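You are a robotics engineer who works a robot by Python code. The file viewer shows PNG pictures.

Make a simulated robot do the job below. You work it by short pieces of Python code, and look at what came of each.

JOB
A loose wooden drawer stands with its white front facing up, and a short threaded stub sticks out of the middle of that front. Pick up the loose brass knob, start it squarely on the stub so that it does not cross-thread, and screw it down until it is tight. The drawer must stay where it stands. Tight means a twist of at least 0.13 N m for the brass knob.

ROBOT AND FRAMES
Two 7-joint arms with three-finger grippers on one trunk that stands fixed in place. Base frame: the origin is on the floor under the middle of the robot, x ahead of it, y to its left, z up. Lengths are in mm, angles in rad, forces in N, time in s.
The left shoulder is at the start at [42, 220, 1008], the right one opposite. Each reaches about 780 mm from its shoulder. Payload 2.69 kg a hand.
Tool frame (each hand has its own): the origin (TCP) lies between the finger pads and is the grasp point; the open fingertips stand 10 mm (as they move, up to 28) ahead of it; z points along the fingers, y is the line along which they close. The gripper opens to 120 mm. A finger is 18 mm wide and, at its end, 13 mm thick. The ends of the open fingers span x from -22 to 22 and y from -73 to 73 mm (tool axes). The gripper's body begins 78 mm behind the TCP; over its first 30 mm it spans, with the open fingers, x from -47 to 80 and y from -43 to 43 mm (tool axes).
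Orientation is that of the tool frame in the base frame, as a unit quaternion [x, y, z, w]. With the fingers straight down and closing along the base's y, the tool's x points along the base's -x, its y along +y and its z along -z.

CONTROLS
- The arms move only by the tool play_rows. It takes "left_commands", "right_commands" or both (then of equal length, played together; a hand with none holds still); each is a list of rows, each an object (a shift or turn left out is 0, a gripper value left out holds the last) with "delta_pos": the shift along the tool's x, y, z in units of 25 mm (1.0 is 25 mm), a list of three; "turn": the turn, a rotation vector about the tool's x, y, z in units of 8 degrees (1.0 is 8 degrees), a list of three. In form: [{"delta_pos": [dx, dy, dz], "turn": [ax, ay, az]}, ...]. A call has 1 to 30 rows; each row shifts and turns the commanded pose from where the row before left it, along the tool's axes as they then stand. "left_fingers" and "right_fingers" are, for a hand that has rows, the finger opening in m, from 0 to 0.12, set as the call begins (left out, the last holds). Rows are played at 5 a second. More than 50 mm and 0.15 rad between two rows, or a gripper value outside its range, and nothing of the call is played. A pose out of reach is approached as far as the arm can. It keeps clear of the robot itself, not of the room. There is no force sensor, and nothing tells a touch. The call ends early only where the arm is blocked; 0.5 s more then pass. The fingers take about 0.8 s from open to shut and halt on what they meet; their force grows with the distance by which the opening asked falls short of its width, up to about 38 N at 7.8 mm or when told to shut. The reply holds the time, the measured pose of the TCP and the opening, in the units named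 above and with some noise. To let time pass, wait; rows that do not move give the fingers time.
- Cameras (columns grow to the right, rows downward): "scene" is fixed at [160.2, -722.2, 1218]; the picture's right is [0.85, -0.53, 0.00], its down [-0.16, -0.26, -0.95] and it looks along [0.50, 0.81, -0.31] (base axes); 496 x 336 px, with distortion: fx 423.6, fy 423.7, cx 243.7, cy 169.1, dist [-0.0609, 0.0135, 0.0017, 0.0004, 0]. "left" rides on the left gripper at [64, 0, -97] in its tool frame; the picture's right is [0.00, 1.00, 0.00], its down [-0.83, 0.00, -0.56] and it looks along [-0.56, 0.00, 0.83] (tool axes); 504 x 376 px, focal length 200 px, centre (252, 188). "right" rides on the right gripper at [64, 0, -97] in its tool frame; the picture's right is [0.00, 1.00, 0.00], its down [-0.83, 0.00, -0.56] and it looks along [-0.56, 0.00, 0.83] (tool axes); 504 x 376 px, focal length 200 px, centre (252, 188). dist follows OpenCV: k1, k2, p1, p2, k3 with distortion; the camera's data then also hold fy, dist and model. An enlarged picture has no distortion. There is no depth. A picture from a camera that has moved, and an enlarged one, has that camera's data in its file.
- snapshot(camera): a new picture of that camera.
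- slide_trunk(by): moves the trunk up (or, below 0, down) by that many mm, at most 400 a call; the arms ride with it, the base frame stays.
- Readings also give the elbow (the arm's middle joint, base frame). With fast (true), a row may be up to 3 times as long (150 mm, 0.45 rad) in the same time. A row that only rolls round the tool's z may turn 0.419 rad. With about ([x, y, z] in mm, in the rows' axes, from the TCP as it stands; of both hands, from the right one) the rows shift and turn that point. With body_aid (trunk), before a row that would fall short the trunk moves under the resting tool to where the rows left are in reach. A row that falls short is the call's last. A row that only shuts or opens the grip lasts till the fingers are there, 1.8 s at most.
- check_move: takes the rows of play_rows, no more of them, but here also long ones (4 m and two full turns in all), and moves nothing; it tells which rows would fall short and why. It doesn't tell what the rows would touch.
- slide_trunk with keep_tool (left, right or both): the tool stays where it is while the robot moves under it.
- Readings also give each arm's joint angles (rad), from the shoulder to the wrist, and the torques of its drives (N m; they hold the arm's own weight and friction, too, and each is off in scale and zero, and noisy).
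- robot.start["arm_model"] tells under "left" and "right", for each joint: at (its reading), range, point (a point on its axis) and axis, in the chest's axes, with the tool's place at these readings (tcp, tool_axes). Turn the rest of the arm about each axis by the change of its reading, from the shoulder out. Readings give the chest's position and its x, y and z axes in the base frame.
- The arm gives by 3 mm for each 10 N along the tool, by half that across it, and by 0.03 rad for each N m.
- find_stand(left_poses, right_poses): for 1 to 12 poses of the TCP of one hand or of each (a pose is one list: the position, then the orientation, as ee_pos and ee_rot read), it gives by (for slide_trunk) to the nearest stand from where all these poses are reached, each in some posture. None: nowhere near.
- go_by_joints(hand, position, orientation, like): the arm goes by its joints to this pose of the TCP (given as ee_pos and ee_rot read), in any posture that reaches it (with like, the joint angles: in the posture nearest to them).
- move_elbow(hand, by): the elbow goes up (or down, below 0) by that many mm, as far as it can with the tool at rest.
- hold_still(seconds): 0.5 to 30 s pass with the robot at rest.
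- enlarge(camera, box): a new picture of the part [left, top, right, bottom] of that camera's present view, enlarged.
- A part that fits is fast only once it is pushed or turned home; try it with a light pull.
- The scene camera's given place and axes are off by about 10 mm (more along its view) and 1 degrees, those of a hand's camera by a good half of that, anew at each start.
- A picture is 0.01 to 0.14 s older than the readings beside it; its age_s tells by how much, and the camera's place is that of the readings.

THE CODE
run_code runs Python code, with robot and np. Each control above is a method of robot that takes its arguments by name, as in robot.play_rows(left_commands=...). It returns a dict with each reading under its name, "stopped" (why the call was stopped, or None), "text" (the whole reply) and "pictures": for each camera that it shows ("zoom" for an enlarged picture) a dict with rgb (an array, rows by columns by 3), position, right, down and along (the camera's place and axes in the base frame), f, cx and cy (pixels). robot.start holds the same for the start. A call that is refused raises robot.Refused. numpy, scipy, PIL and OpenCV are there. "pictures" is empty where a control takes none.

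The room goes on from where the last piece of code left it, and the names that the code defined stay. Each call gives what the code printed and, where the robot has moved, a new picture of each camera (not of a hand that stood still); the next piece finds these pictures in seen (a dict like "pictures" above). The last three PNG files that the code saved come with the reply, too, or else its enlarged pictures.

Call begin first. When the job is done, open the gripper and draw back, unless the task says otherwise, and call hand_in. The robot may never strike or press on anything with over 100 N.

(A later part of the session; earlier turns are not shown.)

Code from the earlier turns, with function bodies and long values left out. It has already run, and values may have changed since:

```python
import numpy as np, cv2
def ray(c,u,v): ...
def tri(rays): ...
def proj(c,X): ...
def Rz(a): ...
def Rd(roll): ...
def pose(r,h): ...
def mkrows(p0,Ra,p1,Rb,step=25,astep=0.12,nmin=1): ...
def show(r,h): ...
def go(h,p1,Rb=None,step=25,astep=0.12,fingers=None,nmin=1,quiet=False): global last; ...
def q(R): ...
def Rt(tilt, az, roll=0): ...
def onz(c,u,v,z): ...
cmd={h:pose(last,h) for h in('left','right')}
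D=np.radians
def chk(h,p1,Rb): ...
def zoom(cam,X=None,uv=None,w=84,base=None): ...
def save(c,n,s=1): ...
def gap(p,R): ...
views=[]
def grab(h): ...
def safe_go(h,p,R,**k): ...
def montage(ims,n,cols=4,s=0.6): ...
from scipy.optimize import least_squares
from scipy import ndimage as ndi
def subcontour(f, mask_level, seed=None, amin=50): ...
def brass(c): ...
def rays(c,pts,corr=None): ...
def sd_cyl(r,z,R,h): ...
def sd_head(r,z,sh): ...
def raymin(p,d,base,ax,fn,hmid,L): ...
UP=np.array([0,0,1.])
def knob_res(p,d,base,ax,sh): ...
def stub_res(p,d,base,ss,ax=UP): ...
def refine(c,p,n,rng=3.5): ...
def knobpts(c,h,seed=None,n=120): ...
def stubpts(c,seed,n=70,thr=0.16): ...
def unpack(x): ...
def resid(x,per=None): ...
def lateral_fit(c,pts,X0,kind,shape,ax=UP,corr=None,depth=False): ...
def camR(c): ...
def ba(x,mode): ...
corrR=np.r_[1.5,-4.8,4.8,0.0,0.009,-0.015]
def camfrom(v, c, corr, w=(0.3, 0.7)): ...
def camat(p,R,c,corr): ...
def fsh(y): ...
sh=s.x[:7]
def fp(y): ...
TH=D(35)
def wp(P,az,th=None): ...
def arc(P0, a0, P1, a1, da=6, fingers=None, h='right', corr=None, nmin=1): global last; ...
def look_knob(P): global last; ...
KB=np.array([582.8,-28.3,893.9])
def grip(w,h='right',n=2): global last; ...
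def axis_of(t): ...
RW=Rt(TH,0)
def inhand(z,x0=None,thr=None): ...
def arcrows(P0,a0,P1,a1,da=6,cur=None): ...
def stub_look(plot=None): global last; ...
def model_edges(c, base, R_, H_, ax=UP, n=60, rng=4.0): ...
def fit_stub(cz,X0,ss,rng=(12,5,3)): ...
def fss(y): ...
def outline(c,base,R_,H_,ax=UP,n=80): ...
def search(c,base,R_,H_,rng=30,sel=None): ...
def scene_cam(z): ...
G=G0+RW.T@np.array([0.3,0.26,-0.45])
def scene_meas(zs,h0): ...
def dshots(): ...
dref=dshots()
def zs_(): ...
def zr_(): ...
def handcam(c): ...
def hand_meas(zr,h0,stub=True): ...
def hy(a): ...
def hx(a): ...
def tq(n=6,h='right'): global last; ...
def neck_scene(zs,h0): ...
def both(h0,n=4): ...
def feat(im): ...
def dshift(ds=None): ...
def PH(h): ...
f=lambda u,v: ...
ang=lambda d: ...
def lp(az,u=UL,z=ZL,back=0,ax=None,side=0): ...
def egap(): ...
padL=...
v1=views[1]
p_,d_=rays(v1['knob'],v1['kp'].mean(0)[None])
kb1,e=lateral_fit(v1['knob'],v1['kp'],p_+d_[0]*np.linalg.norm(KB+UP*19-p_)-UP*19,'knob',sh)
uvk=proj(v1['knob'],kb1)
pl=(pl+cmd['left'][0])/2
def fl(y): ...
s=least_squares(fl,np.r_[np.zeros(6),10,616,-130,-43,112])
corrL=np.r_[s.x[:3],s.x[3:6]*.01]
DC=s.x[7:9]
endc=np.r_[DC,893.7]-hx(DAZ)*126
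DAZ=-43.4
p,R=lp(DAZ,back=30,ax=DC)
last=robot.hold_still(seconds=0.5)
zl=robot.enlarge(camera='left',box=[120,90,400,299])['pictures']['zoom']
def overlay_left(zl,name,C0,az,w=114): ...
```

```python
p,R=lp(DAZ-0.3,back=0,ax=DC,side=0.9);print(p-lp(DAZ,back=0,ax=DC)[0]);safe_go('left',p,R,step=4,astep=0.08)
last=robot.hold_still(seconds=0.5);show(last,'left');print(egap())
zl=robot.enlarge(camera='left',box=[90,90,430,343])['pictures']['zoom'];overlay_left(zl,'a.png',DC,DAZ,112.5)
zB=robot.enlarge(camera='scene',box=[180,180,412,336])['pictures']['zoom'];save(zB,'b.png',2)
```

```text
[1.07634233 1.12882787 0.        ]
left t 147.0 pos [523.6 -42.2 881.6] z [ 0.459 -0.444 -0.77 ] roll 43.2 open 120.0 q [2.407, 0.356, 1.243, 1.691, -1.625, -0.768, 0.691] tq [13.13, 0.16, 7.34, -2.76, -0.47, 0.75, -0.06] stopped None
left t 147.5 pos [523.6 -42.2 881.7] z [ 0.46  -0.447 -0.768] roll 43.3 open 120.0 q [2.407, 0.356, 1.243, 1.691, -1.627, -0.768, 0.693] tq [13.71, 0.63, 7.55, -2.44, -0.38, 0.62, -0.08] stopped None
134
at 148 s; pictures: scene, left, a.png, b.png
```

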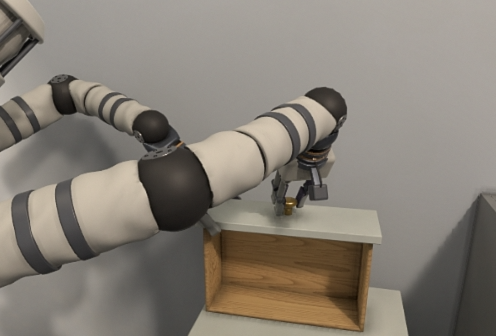

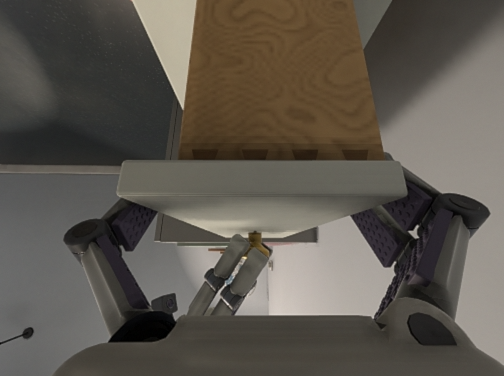

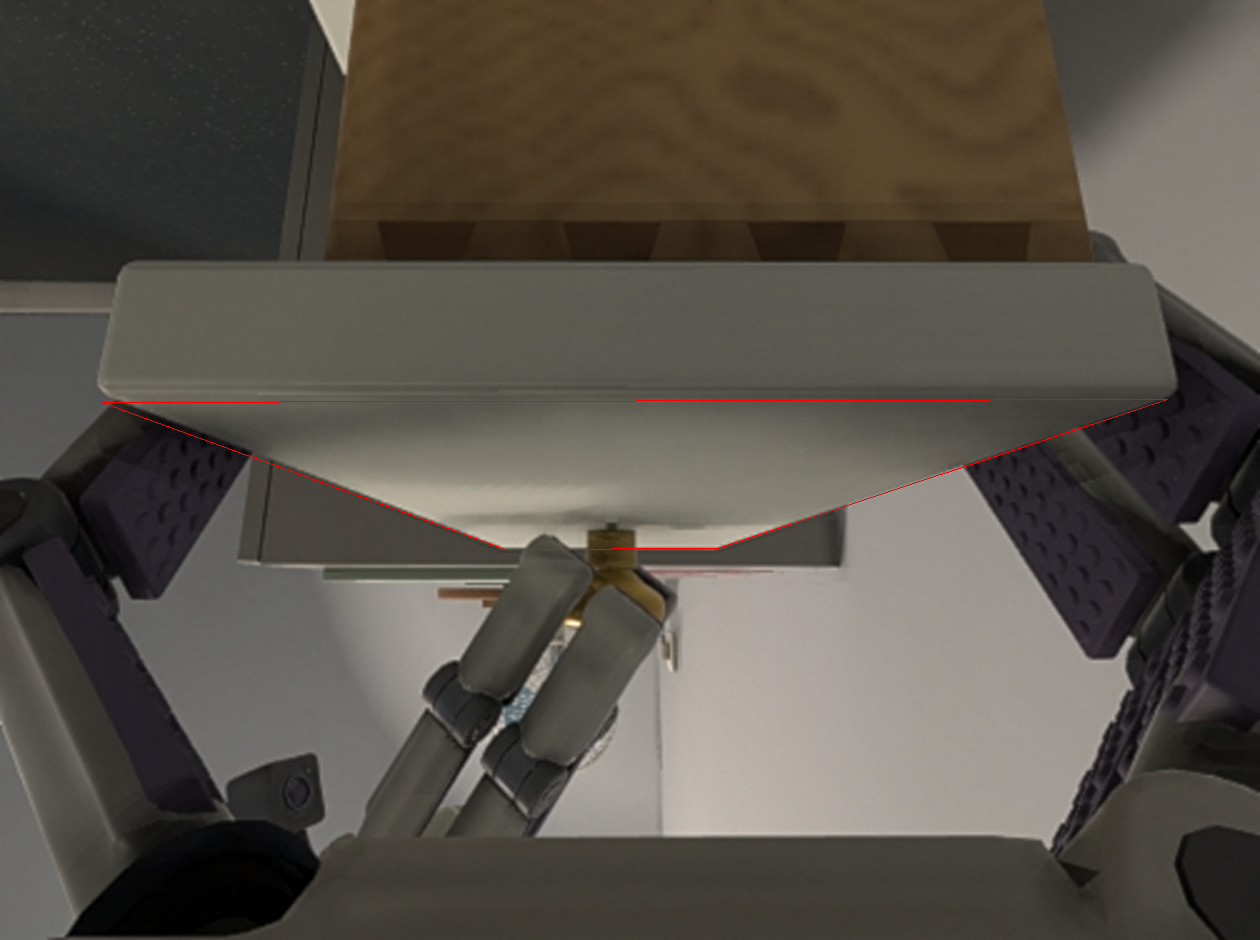

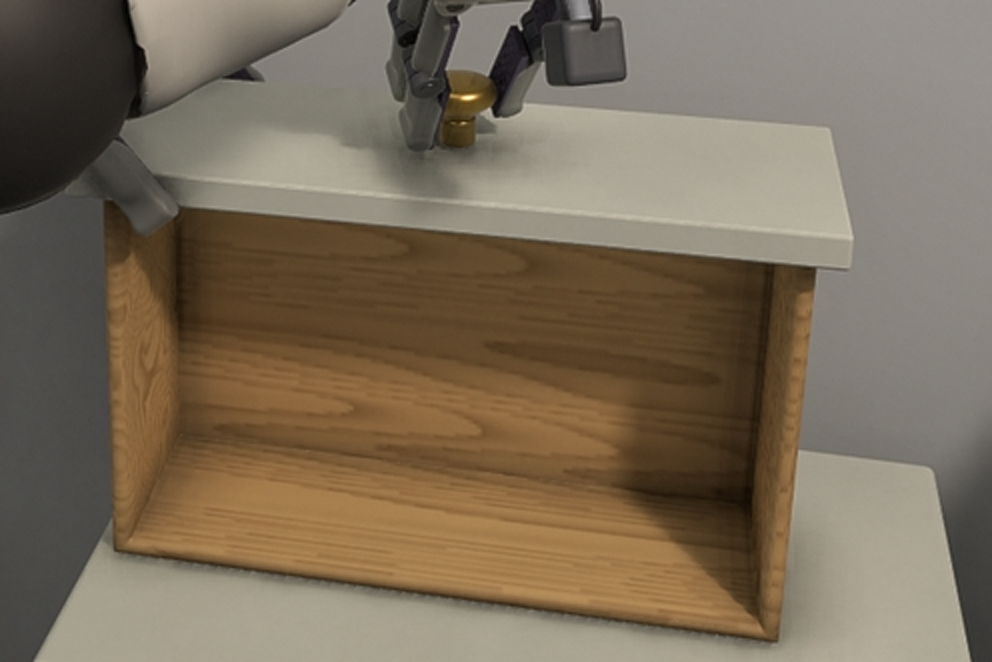

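```python
def zl_(): return robot.enlarge(camera='left',box=[214,205,298,268])['pictures']['zoom']
i0=zl_()['rgb']
for w in (116,112.5,109,105.5): print(w,grip(w,'left',n=3))
print(tq(3,'left'),tq(3))
i1=zl_()['rgb']
print(grip(44,n=3));last=robot.hold_still(seconds=0.5)
i2=zl_()['rgb'];m,o,im=both(2)
save(np.vstack([np.hstack([i0,i1]),np.hstack([i2,i2*0]),im]),'a.png')
```

```text
116 118.0
112.5 118.0
109 118.0
105.5 118.0
[13.387  0.543  7.2   -2.637 -0.39   0.587 -0.1  ] [20.64   0.637  4.687 -1.75   0.693  0.473  0.05 ]
44.4
  scene {'neck_r': -0.15, 'neck_h': 0.76, 's': 0.99} hand [-1.74  0.02  0.64  0.64 -0.43] tq [20.397  0.042  4.725 -1.56   0.75   0.542  0.04 ] open 44.4
at 157 s; pictures: scene, right, a.png
```

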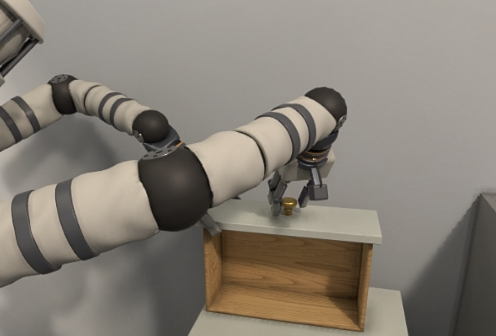

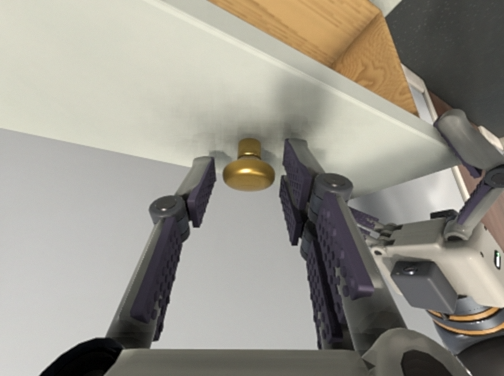

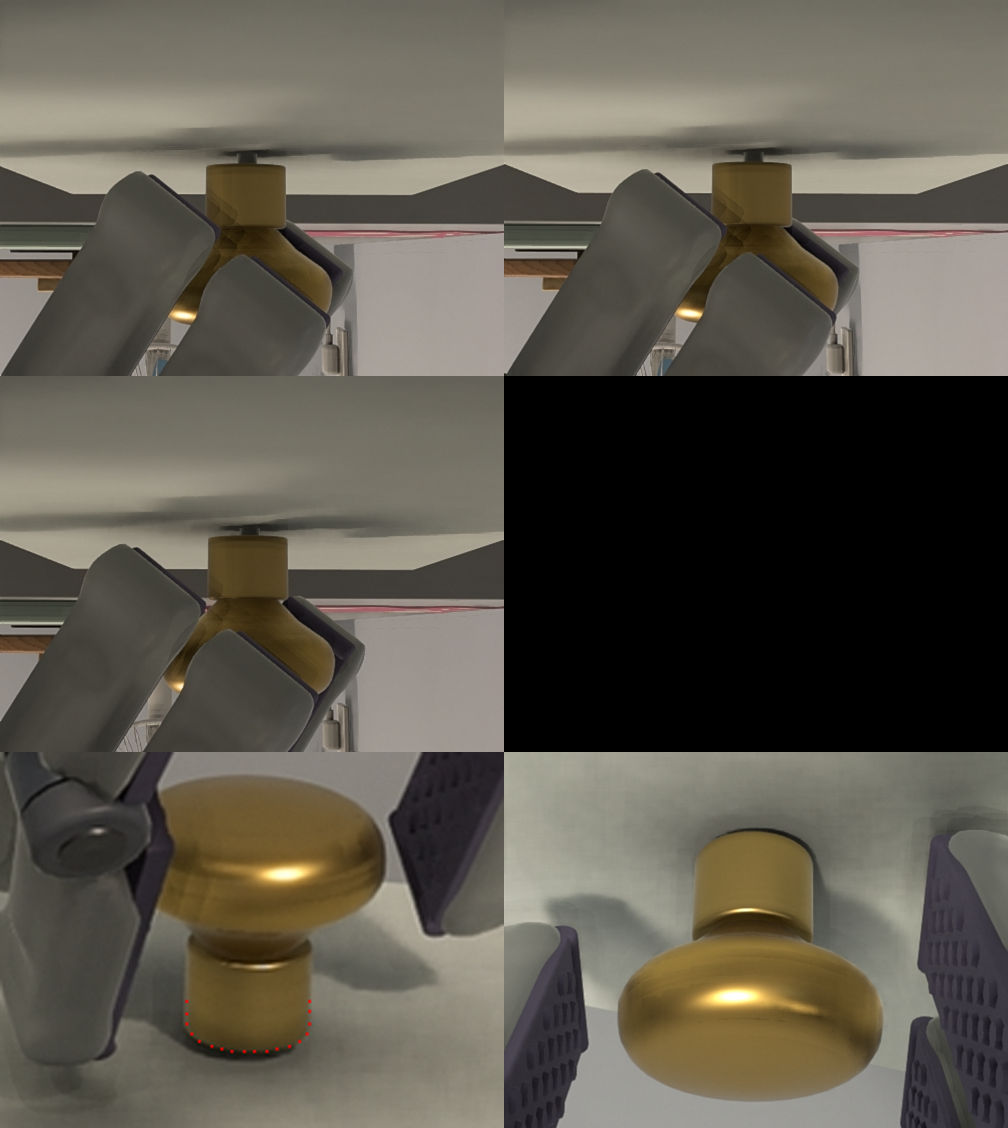

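```python
zl=robot.enlarge(camera='left',box=[50,120,200,232])['pictures']['zoom'];zl2=robot.enlarge(camera='left',box=[330,120,480,232])['pictures']['zoom']
save(np.hstack([zl['rgb'],zl2['rgb']]),'a.png',1.4)
save(robot.enlarge(camera='right',box=[340,80,504,260])['pictures']['zoom'],'b.png',2)
save(robot.enlarge(camera='scene',box=[180,195,263,251])['pictures']['zoom'],'c.png',2)
```

```text
at 157 s; pictures: a.png, b.png, c.png
```

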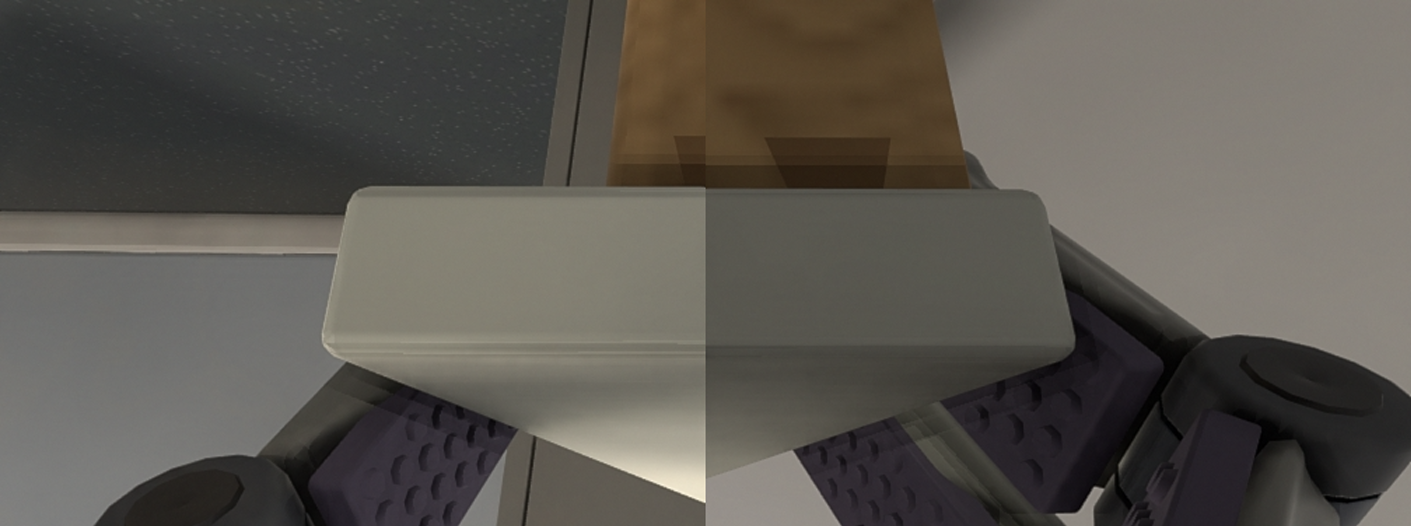

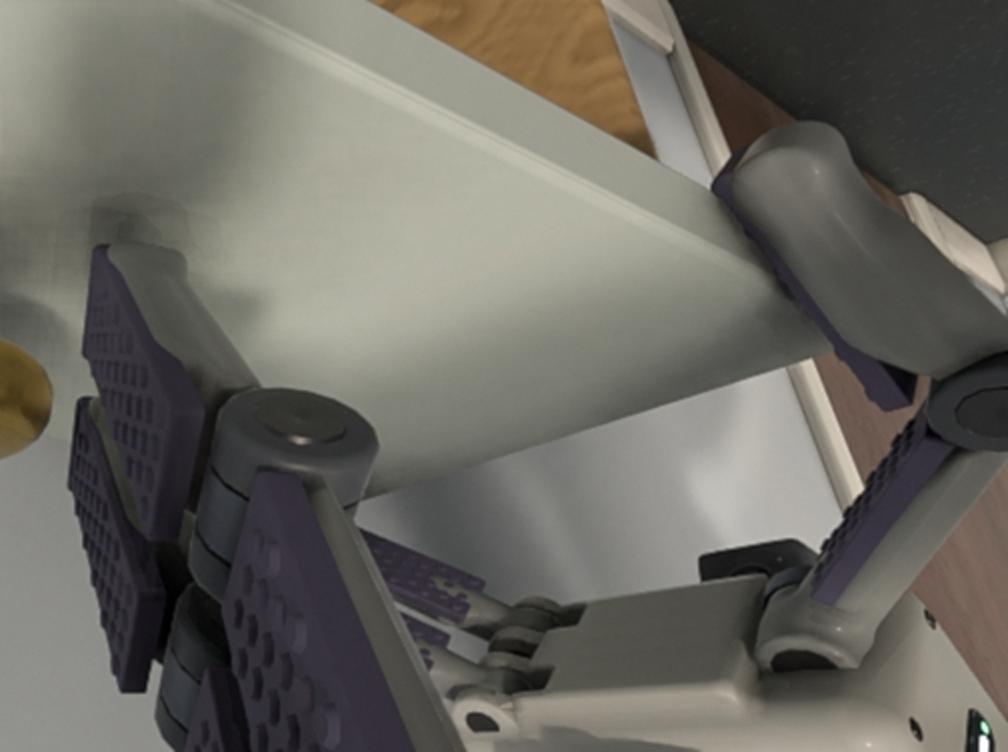

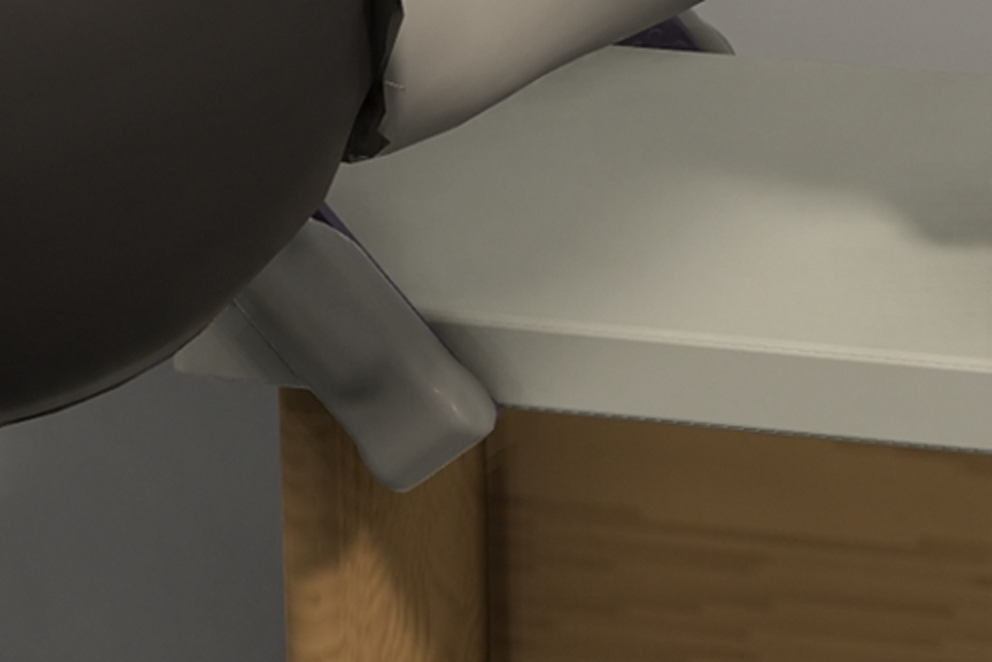

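```python
def lturn(deg,shift=(0,0,0),da=1.5,centre=None):
    global last,DC
    p0,Ra=cmd['left'];c=np.r_[DC,0];n=max(2,int(np.ceil(abs(deg)/da)));rows=[];cur=(p0,Ra)
    for i in range(1,n+1):
        Q=Rz(D(deg*i/n));nx=(c+Q@(p0-c)+np.array(shift)*i/n,Q@Ra);rows+=mkrows(*cur,*nx);cur=nx
    assert gap(*cur)>80
    t=robot.check_move(left_commands=rows)['text'];assert 'every row' in t,t
    last=robot.play_rows(left_commands=rows)
    if last['stopped']: print(last['text']);cmd['left']=pose(last,'left');raise RuntimeError
    cmd['left']=cur;DC=DC+np.array(shift)[:2];show(last,'left');print('elbow gap',egap())
lturn(-10)
m,o,im=both(1,n=2)
save(np.vstack([im,np.hstack([zl_()['rgb'],i2])]),'a.png')
```

```text
left t 159.2 pos [539.2 -26.8 883.1] z [ 0.384 -0.516 -0.766] roll 52.7 open 118.0 q [2.33, 0.419, 1.304, 1.587, -1.424, -0.763, 0.26] tq [13.19, -0.79, 6.91, -1.66, -0.17, 0.88, -0.34] stopped None
elbow gap 121
  scene {'neck_r': -1.43, 'neck_h': 1.7, 's': 0.99} hand [ 0.54  0.27  0.57  0.68 -0.44] tq [20.7   -0.31   4.86  -1.505  0.795  0.54   0.06 ] open 44.4
at 160 s; pictures: scene, left, a.png
```

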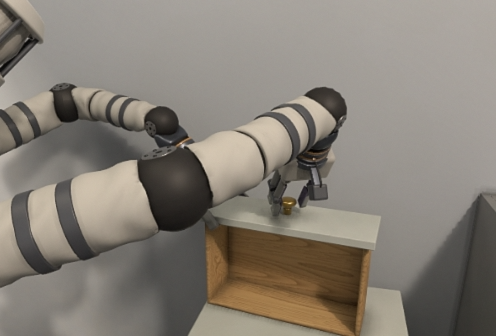

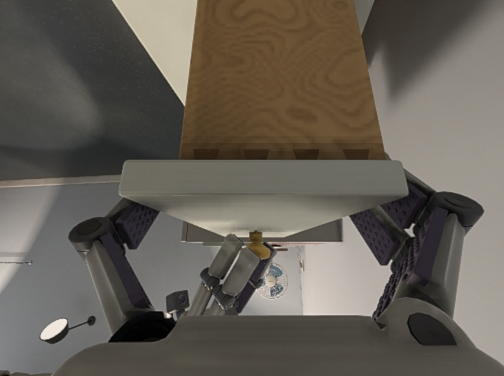

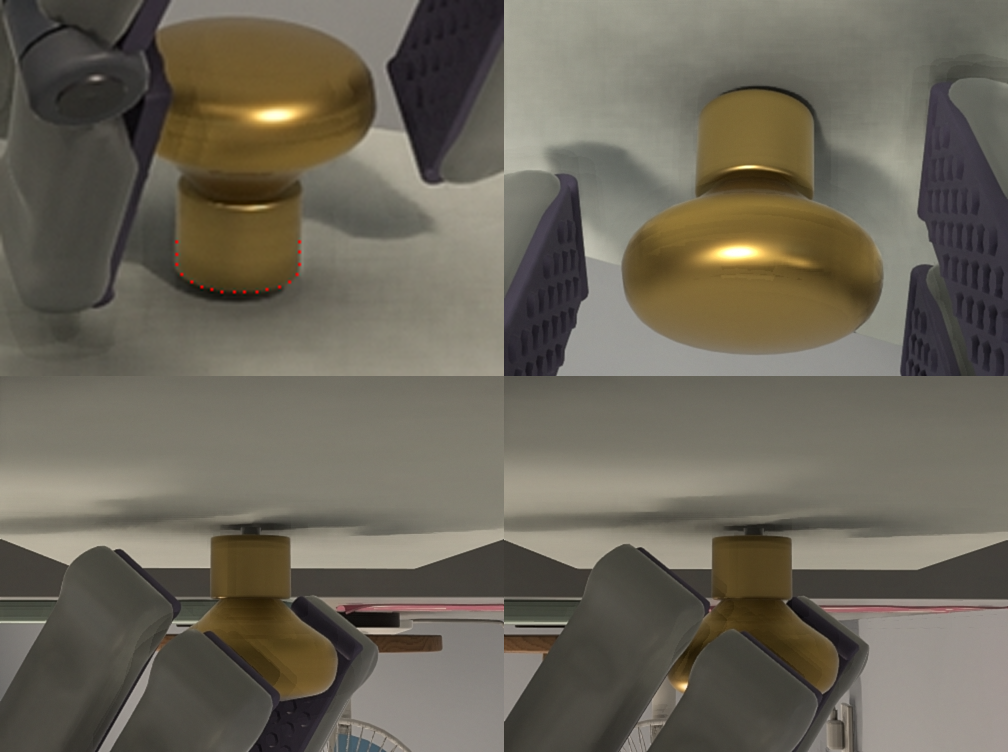

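```python
lturn(-9);m,o,im=both(1,n=1)
assert egap()>85
lturn(-8);m,o,im=both(1,n=1)
ds=dshots();print(dshift(ds))
def blend(ds,name):
    out=[]
    for k in ds:
        a=dref[k].mean(2);b=ds[k].mean(2);out.append(np.clip(np.stack([a,b,b],-1)*1.2,0,255).astype(np.uint8))
    save(np.hstack(out),name)
blend(ds,'a.png')
```

```text
left t 161.6 pos [557.8 -16.8 882.9] z [ 0.294 -0.571 -0.766] roll 62.2 open 118.0 q [2.232, 0.426, 1.405, 1.414, -1.237, -0.852, -0.161] tq [15.19, -1.3, 8.21, -1.22, 0.48, 0.78, -0.4] stopped None
elbow gap 118
  scene {'neck_r': -0.72, 'neck_h': 1.56, 's': 0.99} hand [-0.1  -0.03  0.73  0.7  -0.45] tq [20.2  -0.1   4.72 -1.35  0.74  0.56  0.03] open 44.4
left t 163.6 pos [571.6  -9.4 882.4] z [ 0.215 -0.607 -0.765] roll 69.9 open 118.0 q [2.162, 0.384, 1.489, 1.222, -1.11, -0.97, -0.478] tq [15.88, -0.48, 7.37, -0.82, 0.54, 0.54, -0.37] stopped None
elbow gap 122
  scene {'neck_r': -0.9, 'neck_h': 1.06, 's': 0.99} hand [-0.83  0.46  0.68  0.51 -0.46] tq [20.3  -0.5   5.   -1.68  0.81  0.56  0.04] open 44.4
{'R': (1.32, -0.03, 0.55), 'L': (10.85, 6.27, 0.2), 'B': (-0.08, -0.35, 0.44)}
at 164 s; pictures: scene, left, a.png
```

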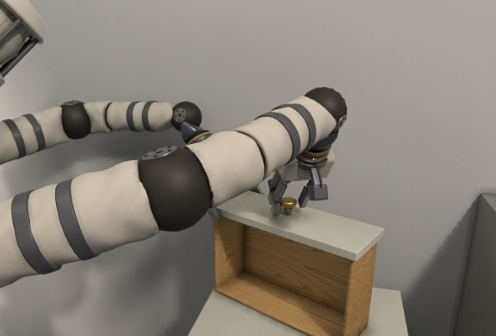

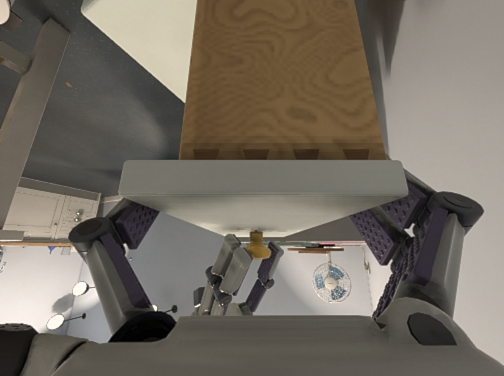

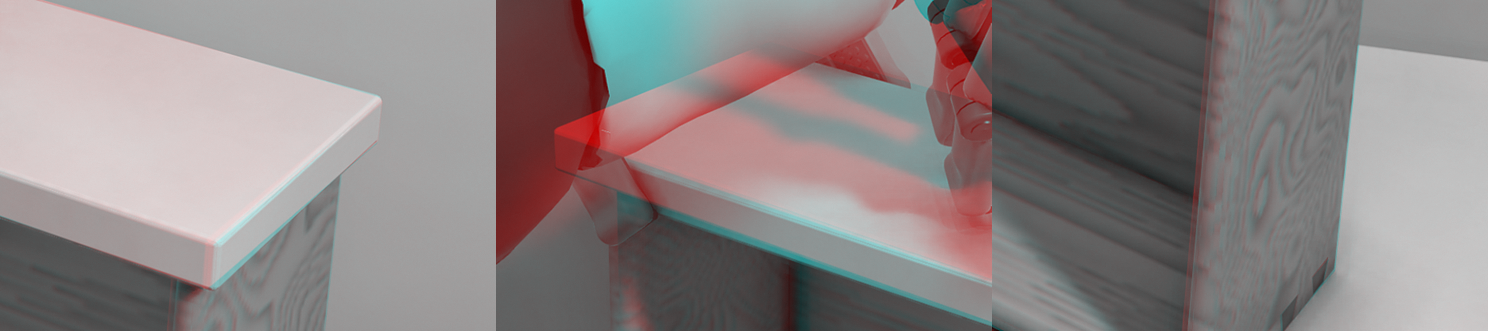

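```python
lturn(-1.5,shift=(0.7,0.2,0));last=robot.hold_still(seconds=0.5);ds=dshots();print(dshift(ds))
lturn(0.3,shift=(0,0,-0.3));print(tq(3,'left'));ds=dshots();print(dshift(ds));blend(ds,'a.png')
m,o,im=both(1.5,n=1)
```

```text
left t 164.9 pos [574.8  -9.4 882.9] z [ 0.201 -0.612 -0.765] roll 71.2 open 118.0 q [2.154, 0.372, 1.501, 1.182, -1.091, -0.995, -0.531] tq [15.05, -0.76, 6.43, -0.23, 0.43, 0.5, -0.19] stopped None
elbow gap 119
{'R': (-0.6, 0.62, 0.97), 'L': (10.85, 4.64, 0.13), 'B': (-0.57, 0.66, 0.97)}
left t 165.9 pos [575.   -9.3 882.9] z [ 0.199 -0.611 -0.766] roll 71.3 open 118.0 q [2.152, 0.37, 1.501, 1.176, -1.089, -0.997, -0.536] tq [14.56, -0.96, 6.41, -0.78, 0.2, 0.87, -0.15] stopped None
elbow gap 120
[14.243 -0.95   6.817 -1.027  0.33   0.76  -0.32 ]
{'R': (-0.55, 0.65, 0.98), 'L': (10.85, 4.23, 0.12), 'B': (-0.59, 0.81, 0.97)}
  scene {'neck_r': -0.74, 'neck_h': 1.67, 's': 0.99} hand [ 0.17 -0.46  0.5   0.7  -0.54] tq [20.3  -0.13  4.9  -1.45  0.79  0.52  0.07] open 44.4
at 168 s; pictures: scene, left, a.png
```

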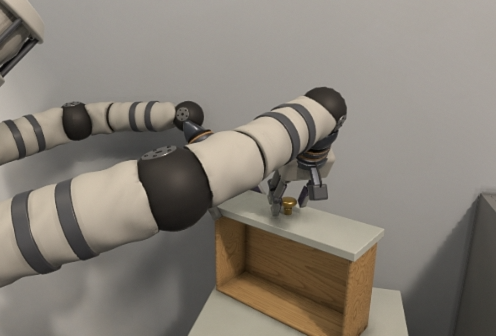

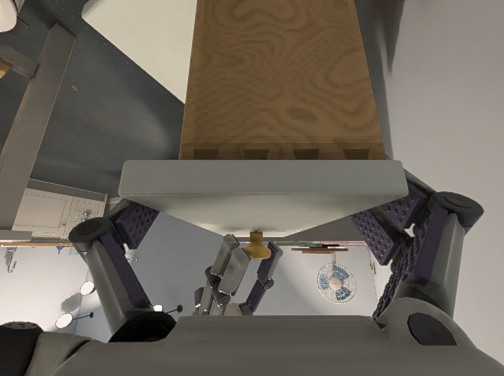

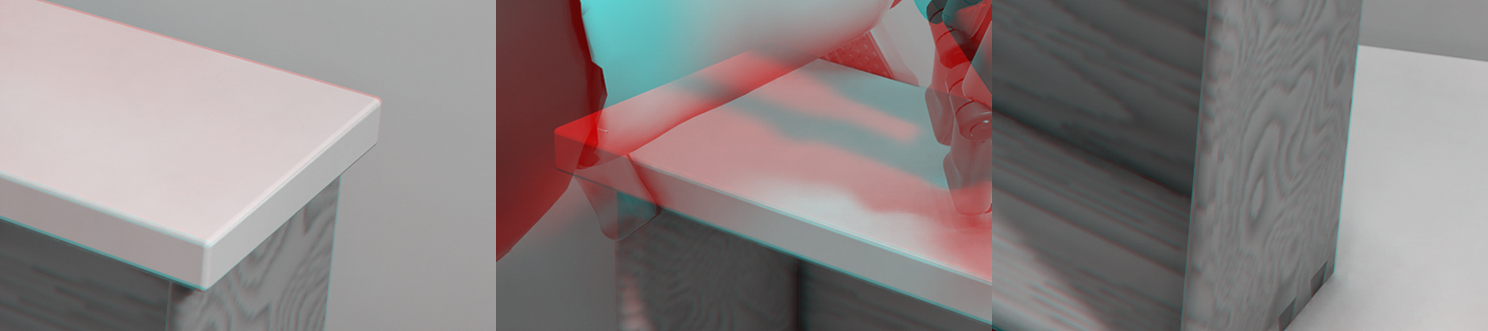

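```python
def lgap(z=None):
    z=z or zl_();im=z['rgb'].astype(np.float32)
    b=(im[...,0]-im[...,2])/(im[...,0]+im[...,2]+20)
    rows=b[166:176].mean(0);cols=np.nonzero(rows[190:320]>0.27)[0]+190;cl_,cr_=cols.min(),cols.max()
    uc=(cl_+cr_)//2;rb=(im[...,0]-im[...,2])
    def edge(prof,lo,hi,sign):
        g=sign*np.gradient(ndi.gaussian_filter1d(prof,0.8));i=lo+g[lo:hi].argmax();w=np.clip(g[i-2:i+3],0,None);return float((w*np.arange(i-2,i+3)).sum()/w.sum())
    vf=edge(rb[:,uc-22:uc+22].mean(1),140,172,1)
    g=im.mean(2);vr=edge(g[:,385:410].mean(1),180,205,-1)
    return dict(foot=round(vf,2),ref=round(vr,2),gap=round((vf-vr+44.0)/5.0,2),u=(int(cl_),int(cr_)))
print(lgap(),lgap(),lgap({'rgb':i2}),lgap({'rgb':i1}))
Pcur=PH(0.6);a=72;dry=[]
for a1 in(72,55,40,25,10,-2,-14):
    if a1!=a: arc(Pcur,a,Pcur,a1,da=4)
    a=a1;t=tq(4);x,e=inhand(zr_());W_=Pcur+Rz(D(a))@x[:3];dry.append((a,W_,x,t));print(a,x,W_.round(2),t)
    if a1==10: save(robot.enlarge(camera='scene',box=[150,100,350,235])['pictures']['zoom'],'b.png',2)
save(robot.enlarge(camera='scene',box=[150,100,350,235])['pictures']['zoom'],'a.png',2);print(dshift())
```

```text
{'foot': 157.22, 'ref': 190.69, 'gap': 2.11, 'u': (216, 290)} {'foot': 157.18, 'ref': 190.68, 'gap': 2.1, 'u': (216, 290)} {'foot': 158.96, 'ref': 193.42, 'gap': 1.91, 'u': (210, 284)} {'foot': 162.16, 'ref': 193.41, 'gap': 2.55, 'u': (210, 284)}
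72 [ 0.17 -0.48  0.47  0.71 -0.52] [ 616.53 -129.79  918.07] [20.49   0.03   4.942 -1.328  0.79   0.535  0.062]
55 [ 0.62 -0.72  0.52  0.09 -0.28] [ 616.96 -129.71  918.12] [19.053 -0.818  6.155 -2.595  0.448  0.8    0.032]
40 [ 0.23 -0.3   0.49  0.28 -0.21] [ 616.39 -129.89  918.09] [18.512 -0.895  6.26  -3.385  0.1    0.89   0.053]
25 [ 0.42  0.49  0.    0.18 -0.01] [ 616.19 -129.18  917.6 ] [17.917 -0.52   6.085 -4.168 -0.205  0.892  0.053]
10 [0.26 0.24 0.43 0.29 0.12] [ 616.23 -129.52  918.03] [17.42   0.25   5.512 -4.88  -0.48   0.705  0.038]
-2 [0.24 0.36 0.08 0.22 0.22] [ 616.27 -129.45  917.68] [17.555  1.238  4.928 -5.375 -0.61   0.532  0.055]
-14 [ 0.2   0.01 -0.02  0.14  0.3 ] [ 616.21 -129.84  917.58] [17.935  2.225  4.265 -5.702 -0.742  0.342  0.055]
{'R': (-1.01, 1.15, 0.94), 'L': (-3.14, -2.18, 0.32), 'B': (-0.95, 1.52, 0.9)}
at 189 s; pictures: scene, right, b.png, a.png
```

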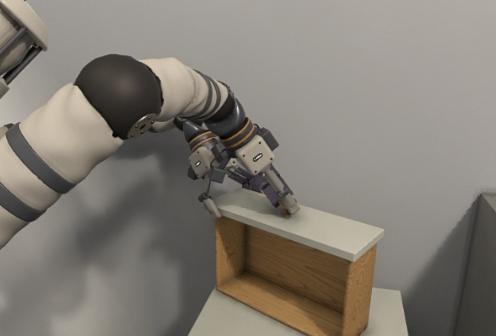

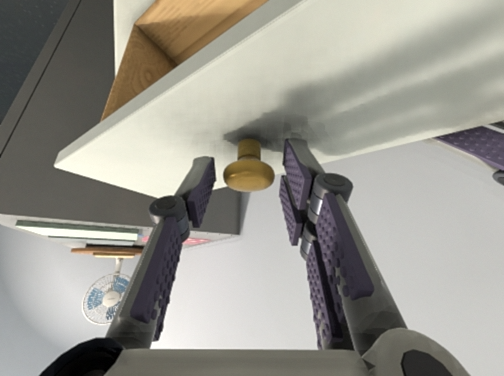

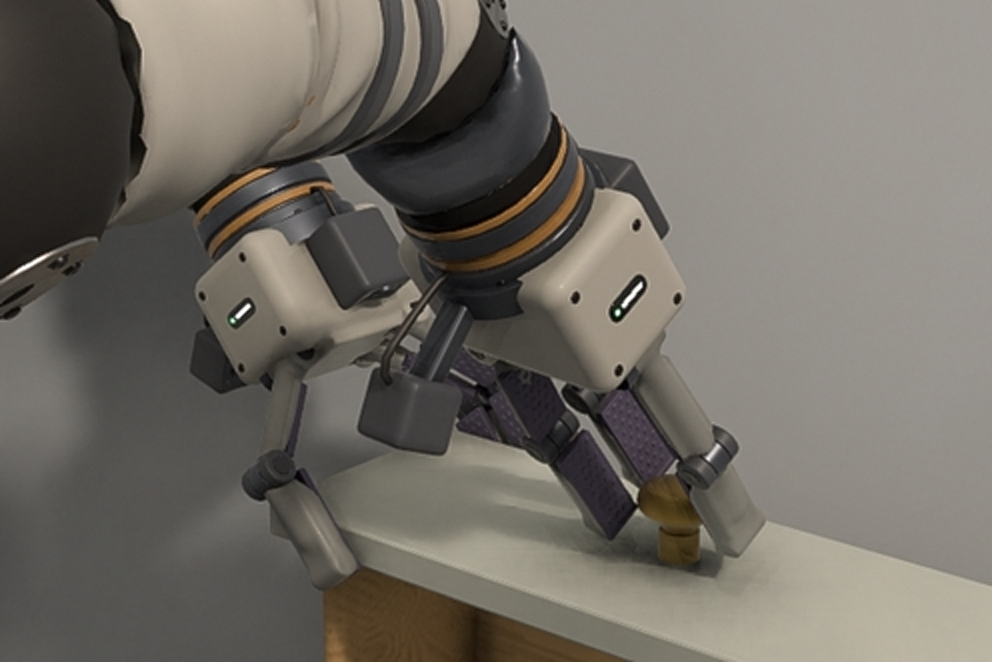

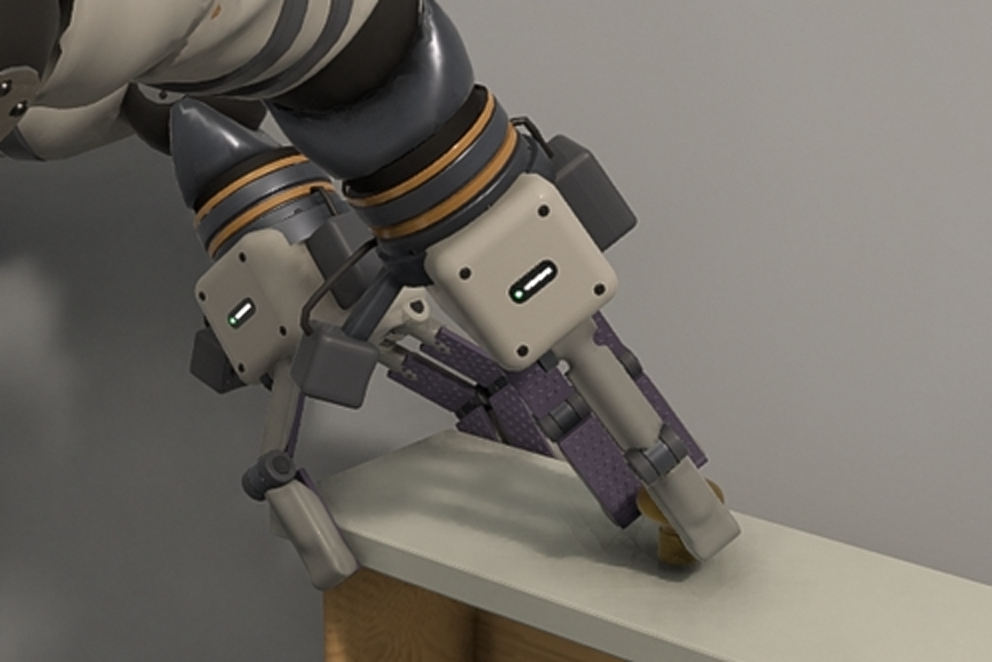

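```python
AXK=np.array([616.35,-129.62]);ZK=917.85;J0=0.052;turned=0;log=[]
def PK(dz=0): return np.r_[AXK,ZK+dz]
def lgap(z=None):
    z=z or zl_();im=z['rgb'].astype(np.float32)
    b=(im[...,0]-im[...,2])/(im[...,0]+im[...,2]+20);rb=(im[...,0]-im[...,2])
    cols=np.nonzero(b[161:167].mean(0)[200:310]>0.27)[0]+200
    if len(cols)<12: return None
    def edge(prof,lo,hi,sign):
        g=sign*np.gradient(ndi.gaussian_filter1d(prof,0.8));i=lo+g[lo:hi].argmax();w=np.clip(g[i-2:i+3],0,None);return float((w*np.arange(i-2,i+3)).sum()/w.sum())
    cc_=cols[3:-3];vf=edge(rb[:,cc_].mean(1),138,168,1)
    vr=edge(im.mean(2)[:,385:410].mean(1),180,205,-1)
    return (round((vf-vr+44.0)/5.0,2),round(vf,1),round(vr,1),len(cols))
def state(n=3,pic=True):
    t=tq(n);tw=(t[6]-J0)/np.cos(TH);x,e=inhand(zr_()) if pic else (None,0)
    print(f'  az {a:.0f} turned {turned:.0f} twist {tw:+.3f} gap {lgap()} knob {x} j1 {t[0]:.1f} open {last["right_opening"]}');return tw,x
def move(a1,dz,da=4,fingers=None):
    global a,Pcur
    Pn=PK(dz);arc(Pcur,a,Pn,a1,da=da,fingers=fingers,nmin=2);a=a1;Pcur=Pn
move(70,0,da=6);state()
print(grip(36),grip(29.5,n=3));state()
move(70,-0.9);state()
for a1 in(58,46,34,22,10,-2,-14):
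    turned+=a-a1;move(a1,-0.9,da=3);tw,x=state()
    if tw>0.11: break
print(dshift())
```

```text
az 70 turned 0 twist -0.006 gap (2.33, 157.1, 189.4, 74) knob [-1.01  0.08  0.3   0.62 -0.05] j1 20.4 open 44.4
36.5 32.8
  az 70 turned 0 twist +0.026 gap (2.28, 157.1, 189.7, 75) knob [-1.38 -0.    1.03  0.55 -0.07] j1 20.0 open 32.8
  az 70 turned 0 twist +0.006 gap (2.3, 157.1, 189.7, 75) knob [-1.4   0.    1.03  0.57 -0.08] j1 18.5 open 32.8
  az 58 turned 12 twist -0.048 gap (2.42, 157.8, 189.7, 74) knob [-1.26  0.    0.97  0.8  -0.12] j1 17.5 open 32.8
  az 46 turned 24 twist +0.006 gap (2.29, 157.2, 189.7, 75) knob [-1.42 -0.    1.17  0.99 -0.1 ] j1 16.6 open 32.8
  az 34 turned 36 twist -0.006 gap (2.29, 157.1, 189.6, 75) knob [-1.36  0.02  1.29  0.56 -0.08] j1 16.0 open 32.8
  az 22 turned 48 twist -0.002 gap (2.27, 156.2, 188.8, 75) knob [-1.48  0.03  1.45  0.66 -0.05] j1 15.8 open 32.8
  az 10 turned 60 twist -0.027 gap (2.23, 156.0, 188.8, 71) knob [-1.33  0.01  1.51  0.49  0.14] j1 15.6 open 32.8
  az -2 turned 72 twist +0.022 gap (2.2, 156.1, 189.1, 41) knob [-1.25 -0.01  1.57  0.38  0.03] j1 15.8 open 32.8
  az -14 turned 84 twist -0.015 gap (2.31, 157.0, 189.4, 37) knob [-1.28 -0.03  1.58 -0.17  0.15] j1 17.5 open 32.8
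{'R': (-0.86, 1.37, 0.91), 'L': (-2.98, -2.09, 0.32), 'B': (-0.9, 1.89, 0.87)}
at 219 s; pictures: scene, right, 659_zoom.png, 660_zoom.png, 661_zoom.png
```

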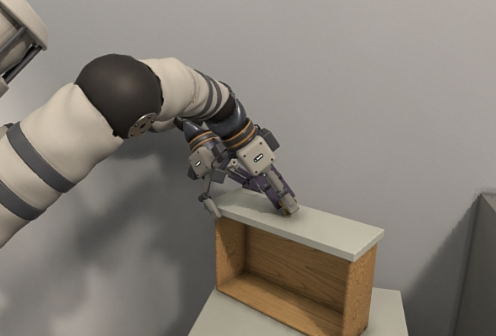

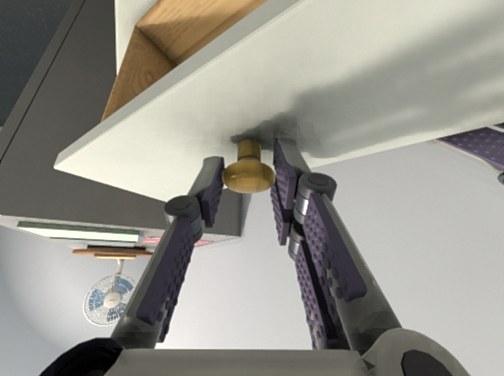

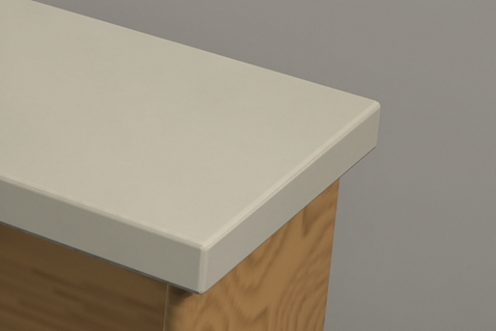

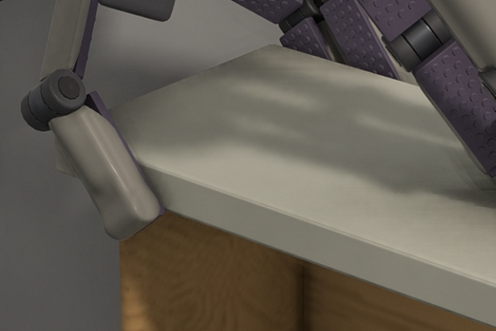

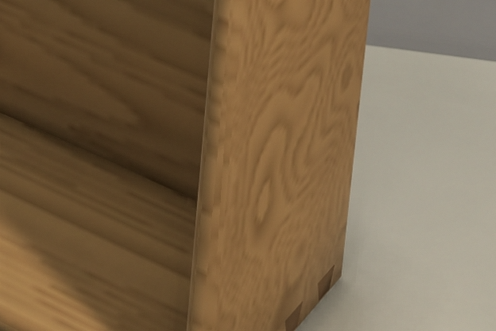

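```python
GN=G.copy()
def handcam(c): return camat(-RW@GN,RW,c,corrR)
def lg():
    r=lgap()
    return None if r is None else round((r[1]-157.2-0.73*(r[2]-190.68))/5+2.1,2)
def state(n=3,pic=True,tag=''):
    t=tq(n);tw=(t[6]-J0)/np.cos(TH);x,e=inhand(zr_()) if pic else (None,0);g=lg();log.append((turned,a,tw,g))
    print(f' {tag} az {a:.0f} turned {turned:.0f} twist {tw:+.3f} gap {g} knob {x} j1 {t[0]:.1f} open {last["right_opening"]}');return tw,x
def setG(off):
    global G
    G=GN+RW.T@np.array(off,float)
def release():
    grip(42,n=2);setG([0,0,0])
def regrip(a0=66,w=29.5):
    global ZK
    move(a0+5,0.3,da=7);move(a0,0,da=2.5)
    tw,x=state(2,tag='open ')
    off=np.array(x[:3])
    if np.abs(off-[0.3,0,-0.3]).max()>0.6:
        setG(-(off-[0.3,0,-0.3])*0.8);move(a0,0);tw,x=state(1,tag='trim ')
    grip(36);grip(w,n=3);tw,x=state(2,tag='shut ');return x
def stroke(dz,a_end=-14,step=20,lim=0.10,x=None):
    global turned
    setG(x[:3])
    while a>a_end+0.01:
        a1=max(a_end,a-step);turned+=a-a1;move(a1,dz,da=3.5);tw,_=state(2,tag='turn ')
        if tw>lim:
            tw,_=state(4,tag='again')
            if tw>lim: return False
    return True
release();state(2,tag='free ')
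x=regrip();ok=stroke(-1.0,x=x)
if ok: release();state(2,tag='free ')
print(dshift());save(zl_(),'a.png')
```

```text
free  az -14 turned 84 twist +0.016 gap 2.15 knob [-0.84 -0.62  1.72 -0.17  0.09] j1 17.9 open 41.5
 open  az 66 turned 84 twist -0.027 gap 2.18 knob [-2.04  0.17  0.26  0.2  -0.13] j1 19.5 open 41.5
 trim  az 66 turned 84 twist -0.051 gap 2.21 knob [ 0.1   0.49 -0.04  0.53 -0.13] j1 20.0 open 41.5
 shut  az 66 turned 84 twist +0.046 gap 2.11 knob [-0.89  0.06 -0.44  0.55 -0.14] j1 18.1 open 32.3
 turn  az 46 turned 104 twist -0.002 gap 2.07 knob [-1.06  0.07 -0.27  0.99 -0.02] j1 15.8 open 32.3
 turn  az 26 turned 124 twist -0.045 gap 2.01 knob [-0.96  0.06 -0.07  0.56  0.06] j1 16.3 open 32.3
 turn  az 6 turned 144 twist +0.028 gap 1.97 knob [-0.89  0.06 -0.1   0.32 -0.05] j1 16.4 open 32.3
 turn  az -14 turned 164 twist +0.022 gap 1.95 knob [-0.92  0.03  0.    0.01 -0.07] j1 16.7 open 32.3
 free  az -14 turned 164 twist +0.010 gap 1.95 knob [-1.76  0.22  0.79  0.11  0.46] j1 17.7 open 41.6
{'R': (-0.32, 0.8, 0.97), 'L': (-2.56, -2.13, 0.31), 'B': (-0.28, 0.96, 0.97)}
at 243 s; pictures: scene, right, a.png
```

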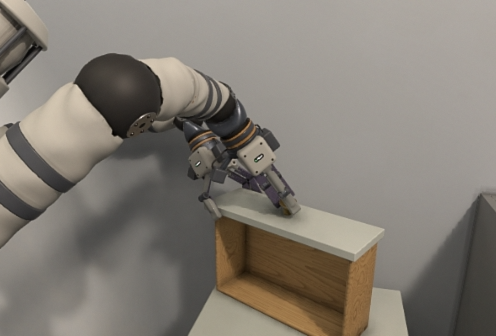

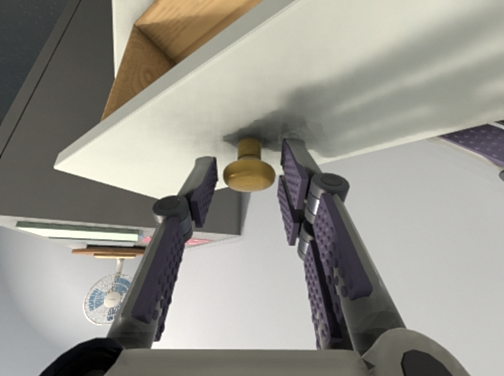

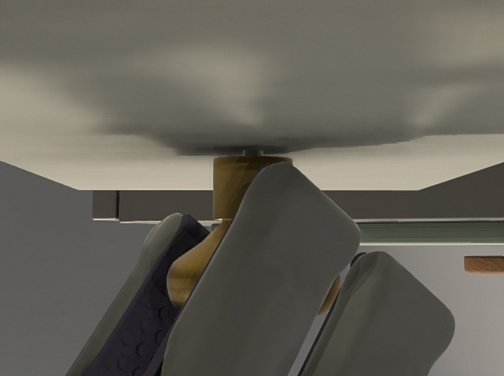

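```python
Goff=np.array(x[:3]);ests=[]
def setG(off):
    global G,Goff
    Goff=np.array(off,float);G=GN+RW.T@Goff
def west(x): return Pcur+Rz(D(a))@(np.array(x[:3])-Goff)
setG([-0.89,0.06,-0.44]);ests=[np.r_[AXK,ZK]+Rz(D(66))@np.array([-2.04,0.17,0.26]),west([-1.76,0.22,0.79])];setG([0,0,0]);print(ests)
def upd():
    global AXK,ZK
    m=np.mean(ests[-2:],0);AXK=m[:2];ZK=m[2]
def release():
    grip(42,n=2);tw,x=state(2,tag='free ');ests.append(west(x));upd();setG([0,0,0])
def regrip(a0=66,w=29.5):
    move(a0+5,0.3,da=7);move(a0,0,da=2.5)
    tw,x=state(1,tag='open ');ests.append(west(x));upd()
    off=np.array(x[:3]);want=np.array([0.6,0,-0.2])
    if np.abs(off-want).max()>0.7:
        global Pcur
        Pn=Pcur+Rz(D(a))@((off-want)*0.8);arc(Pcur,a,Pn,a,nmin=2);Pcur=Pn
    grip(36);grip(w,n=3);tw,x=state(2,tag='shut ');return x
upd()
for k in range(4):
    x=regrip();ok=stroke(-0.4,x=x,step=27)
    if not ok: break
    release();d_=dshift();print(AXK.round(2),round(ZK,2),d_['R'],d_['B'])
    if abs(d_['R'][0])>3 or d_['R'][2]<0.7: break
save(zl_(),'a.png')
```

```text
[array([ 615.36495452, -131.4144875 ,  918.11      ]), array([ 615.54455022, -129.25428063,  918.08      ])]
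 open  az 66 turned 164 twist -0.002 gap 1.98 knob [ 0.33  0.2  -0.34  0.14 -0.27] j1 19.8 open 41.6
 shut  az 66 turned 164 twist +0.022 gap 1.99 knob [-0.06 -0.03 -0.58  0.37 -0.26] j1 20.1 open 33.2
 turn  az 39 turned 191 twist -0.045 gap 1.88 knob [-0.03 -0.02 -0.51  0.86 -0.05] j1 16.9 open 33.2
 turn  az 12 turned 218 twist -0.051 gap 1.9 knob [ 0.18  0.04 -0.63  0.45  0.07] j1 17.9 open 33.2
 turn  az -14 turned 244 twist -0.045 gap 1.78 knob [ 0.32 -0.   -0.71 -0.06  0.12] j1 18.2 open 33.2
 free  az -14 turned 244 twist -0.057 gap 1.8 knob [ 0.08 -0.99 -0.87 -0.08  0.1 ] j1 17.9 open 41.7
[ 615.39 -130.26] 917.49 (-0.74, 1.12, 0.94) (-0.71, 1.4, 0.91)
 open  az 66 turned 244 twist -0.039 gap 1.8 knob [-0.43  1.16  0.57  0.29 -0.15] j1 19.9 open 41.7
 shut  az 66 turned 244 twist +0.022 gap 1.8 knob [ 0.39 -0.18  0.18  0.61 -0.26] j1 20.2 open 33.4
 turn  az 39 turned 271 twist +0.052 gap 1.83 knob [ 0.55 -0.14  0.08  0.87 -0.06] j1 16.3 open 33.4
 turn  az 12 turned 298 twist +0.034 gap 1.7 knob [ 0.72 -0.08 -0.    0.63 -0.04] j1 16.1 open 33.4
 turn  az -14 turned 324 twist +0.040 gap 1.62 knob [ 0.9  -0.09 -0.1   0.23  0.13] j1 16.8 open 33.4
 free  az -14 turned 324 twist +0.004 gap 1.62 knob [0.47 0.39 0.44 0.26 0.19] j1 17.8 open 42.0
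[ 614.57 -130.01] 917.78 (-0.69, 1.23, 0.95) (-0.67, 1.55, 0.91)
 open  az 66 turned 324 twist -0.027 gap 1.6 knob [-0.58 -0.72 -0.89  0.13 -0.47] j1 19.4 open 42.0
 shut  az 66 turned 324 twist -0.027 gap 1.6 knob [ 0.61 -0.12 -0.2   0.81 -0.56] j1 17.8 open 33.2
 turn  az 39 turned 351 twist +0.028 gap 1.63 knob [ 0.66 -0.09 -0.25  0.87 -0.32] j1 18.9 open 33.2
 turn  az 12 turned 378 twist -0.015 gap 1.58 knob [ 0.9  -0.08 -0.38  0.63 -0.34] j1 17.9 open 33.2
 turn  az -14 turned 404 twist +0.034 gap 1.49 knob [ 1.16 -0.05 -0.49  0.22 -0.19] j1 17.1 open 33.2
 free  az -14 turned 404 twist +0.022 gap 1.49 knob [ 0.33  1.1   0.07  0.18 -0.08] j1 17.8 open 42.3
[ 615.   -129.96] 916.98 (-0.53, 1.38, 0.93) (-0.63, 1.83, 0.9)
 open  az 66 turned 404 twist +0.010 gap 1.53 knob [ 0.21 -1.18  0.12  0.31 -0.4 ] j1 19.5 open 42.3
 shut  az 66 turned 404 twist +0.016 gap 1.49 knob [-0.03 -0.1   0.04  0.62 -0.41] j1 20.1 open 32.8
 turn  az 39 turned 431 twist +0.034 gap 1.51 knob [-0.11 -0.1   0.11  0.88 -0.44] j1 16.5 open 32.8
 turn  az 12 turned 458 twist +0.004 gap 1.45 knob [ 0.08 -0.06  0.03  0.92 -0.34] j1 15.6 open 32.8
 turn  az -14 turned 484 twist -0.051 gap 1.41 knob [ 0.39 -0.06 -0.1   0.6  -0.21] j1 15.8 open 32.8
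 free  az -14 turned 484 twist -0.009 gap 1.41 knob [ 0.38 -0.96  0.69  0.19 -0.05] j1 17.6 open 41.5
[ 615.97 -130.42] 917.22 (-0.18, 0.91, 0.96) (-0.22, 1.23, 0.95)
at 319 s; pictures: scene, a.png
```

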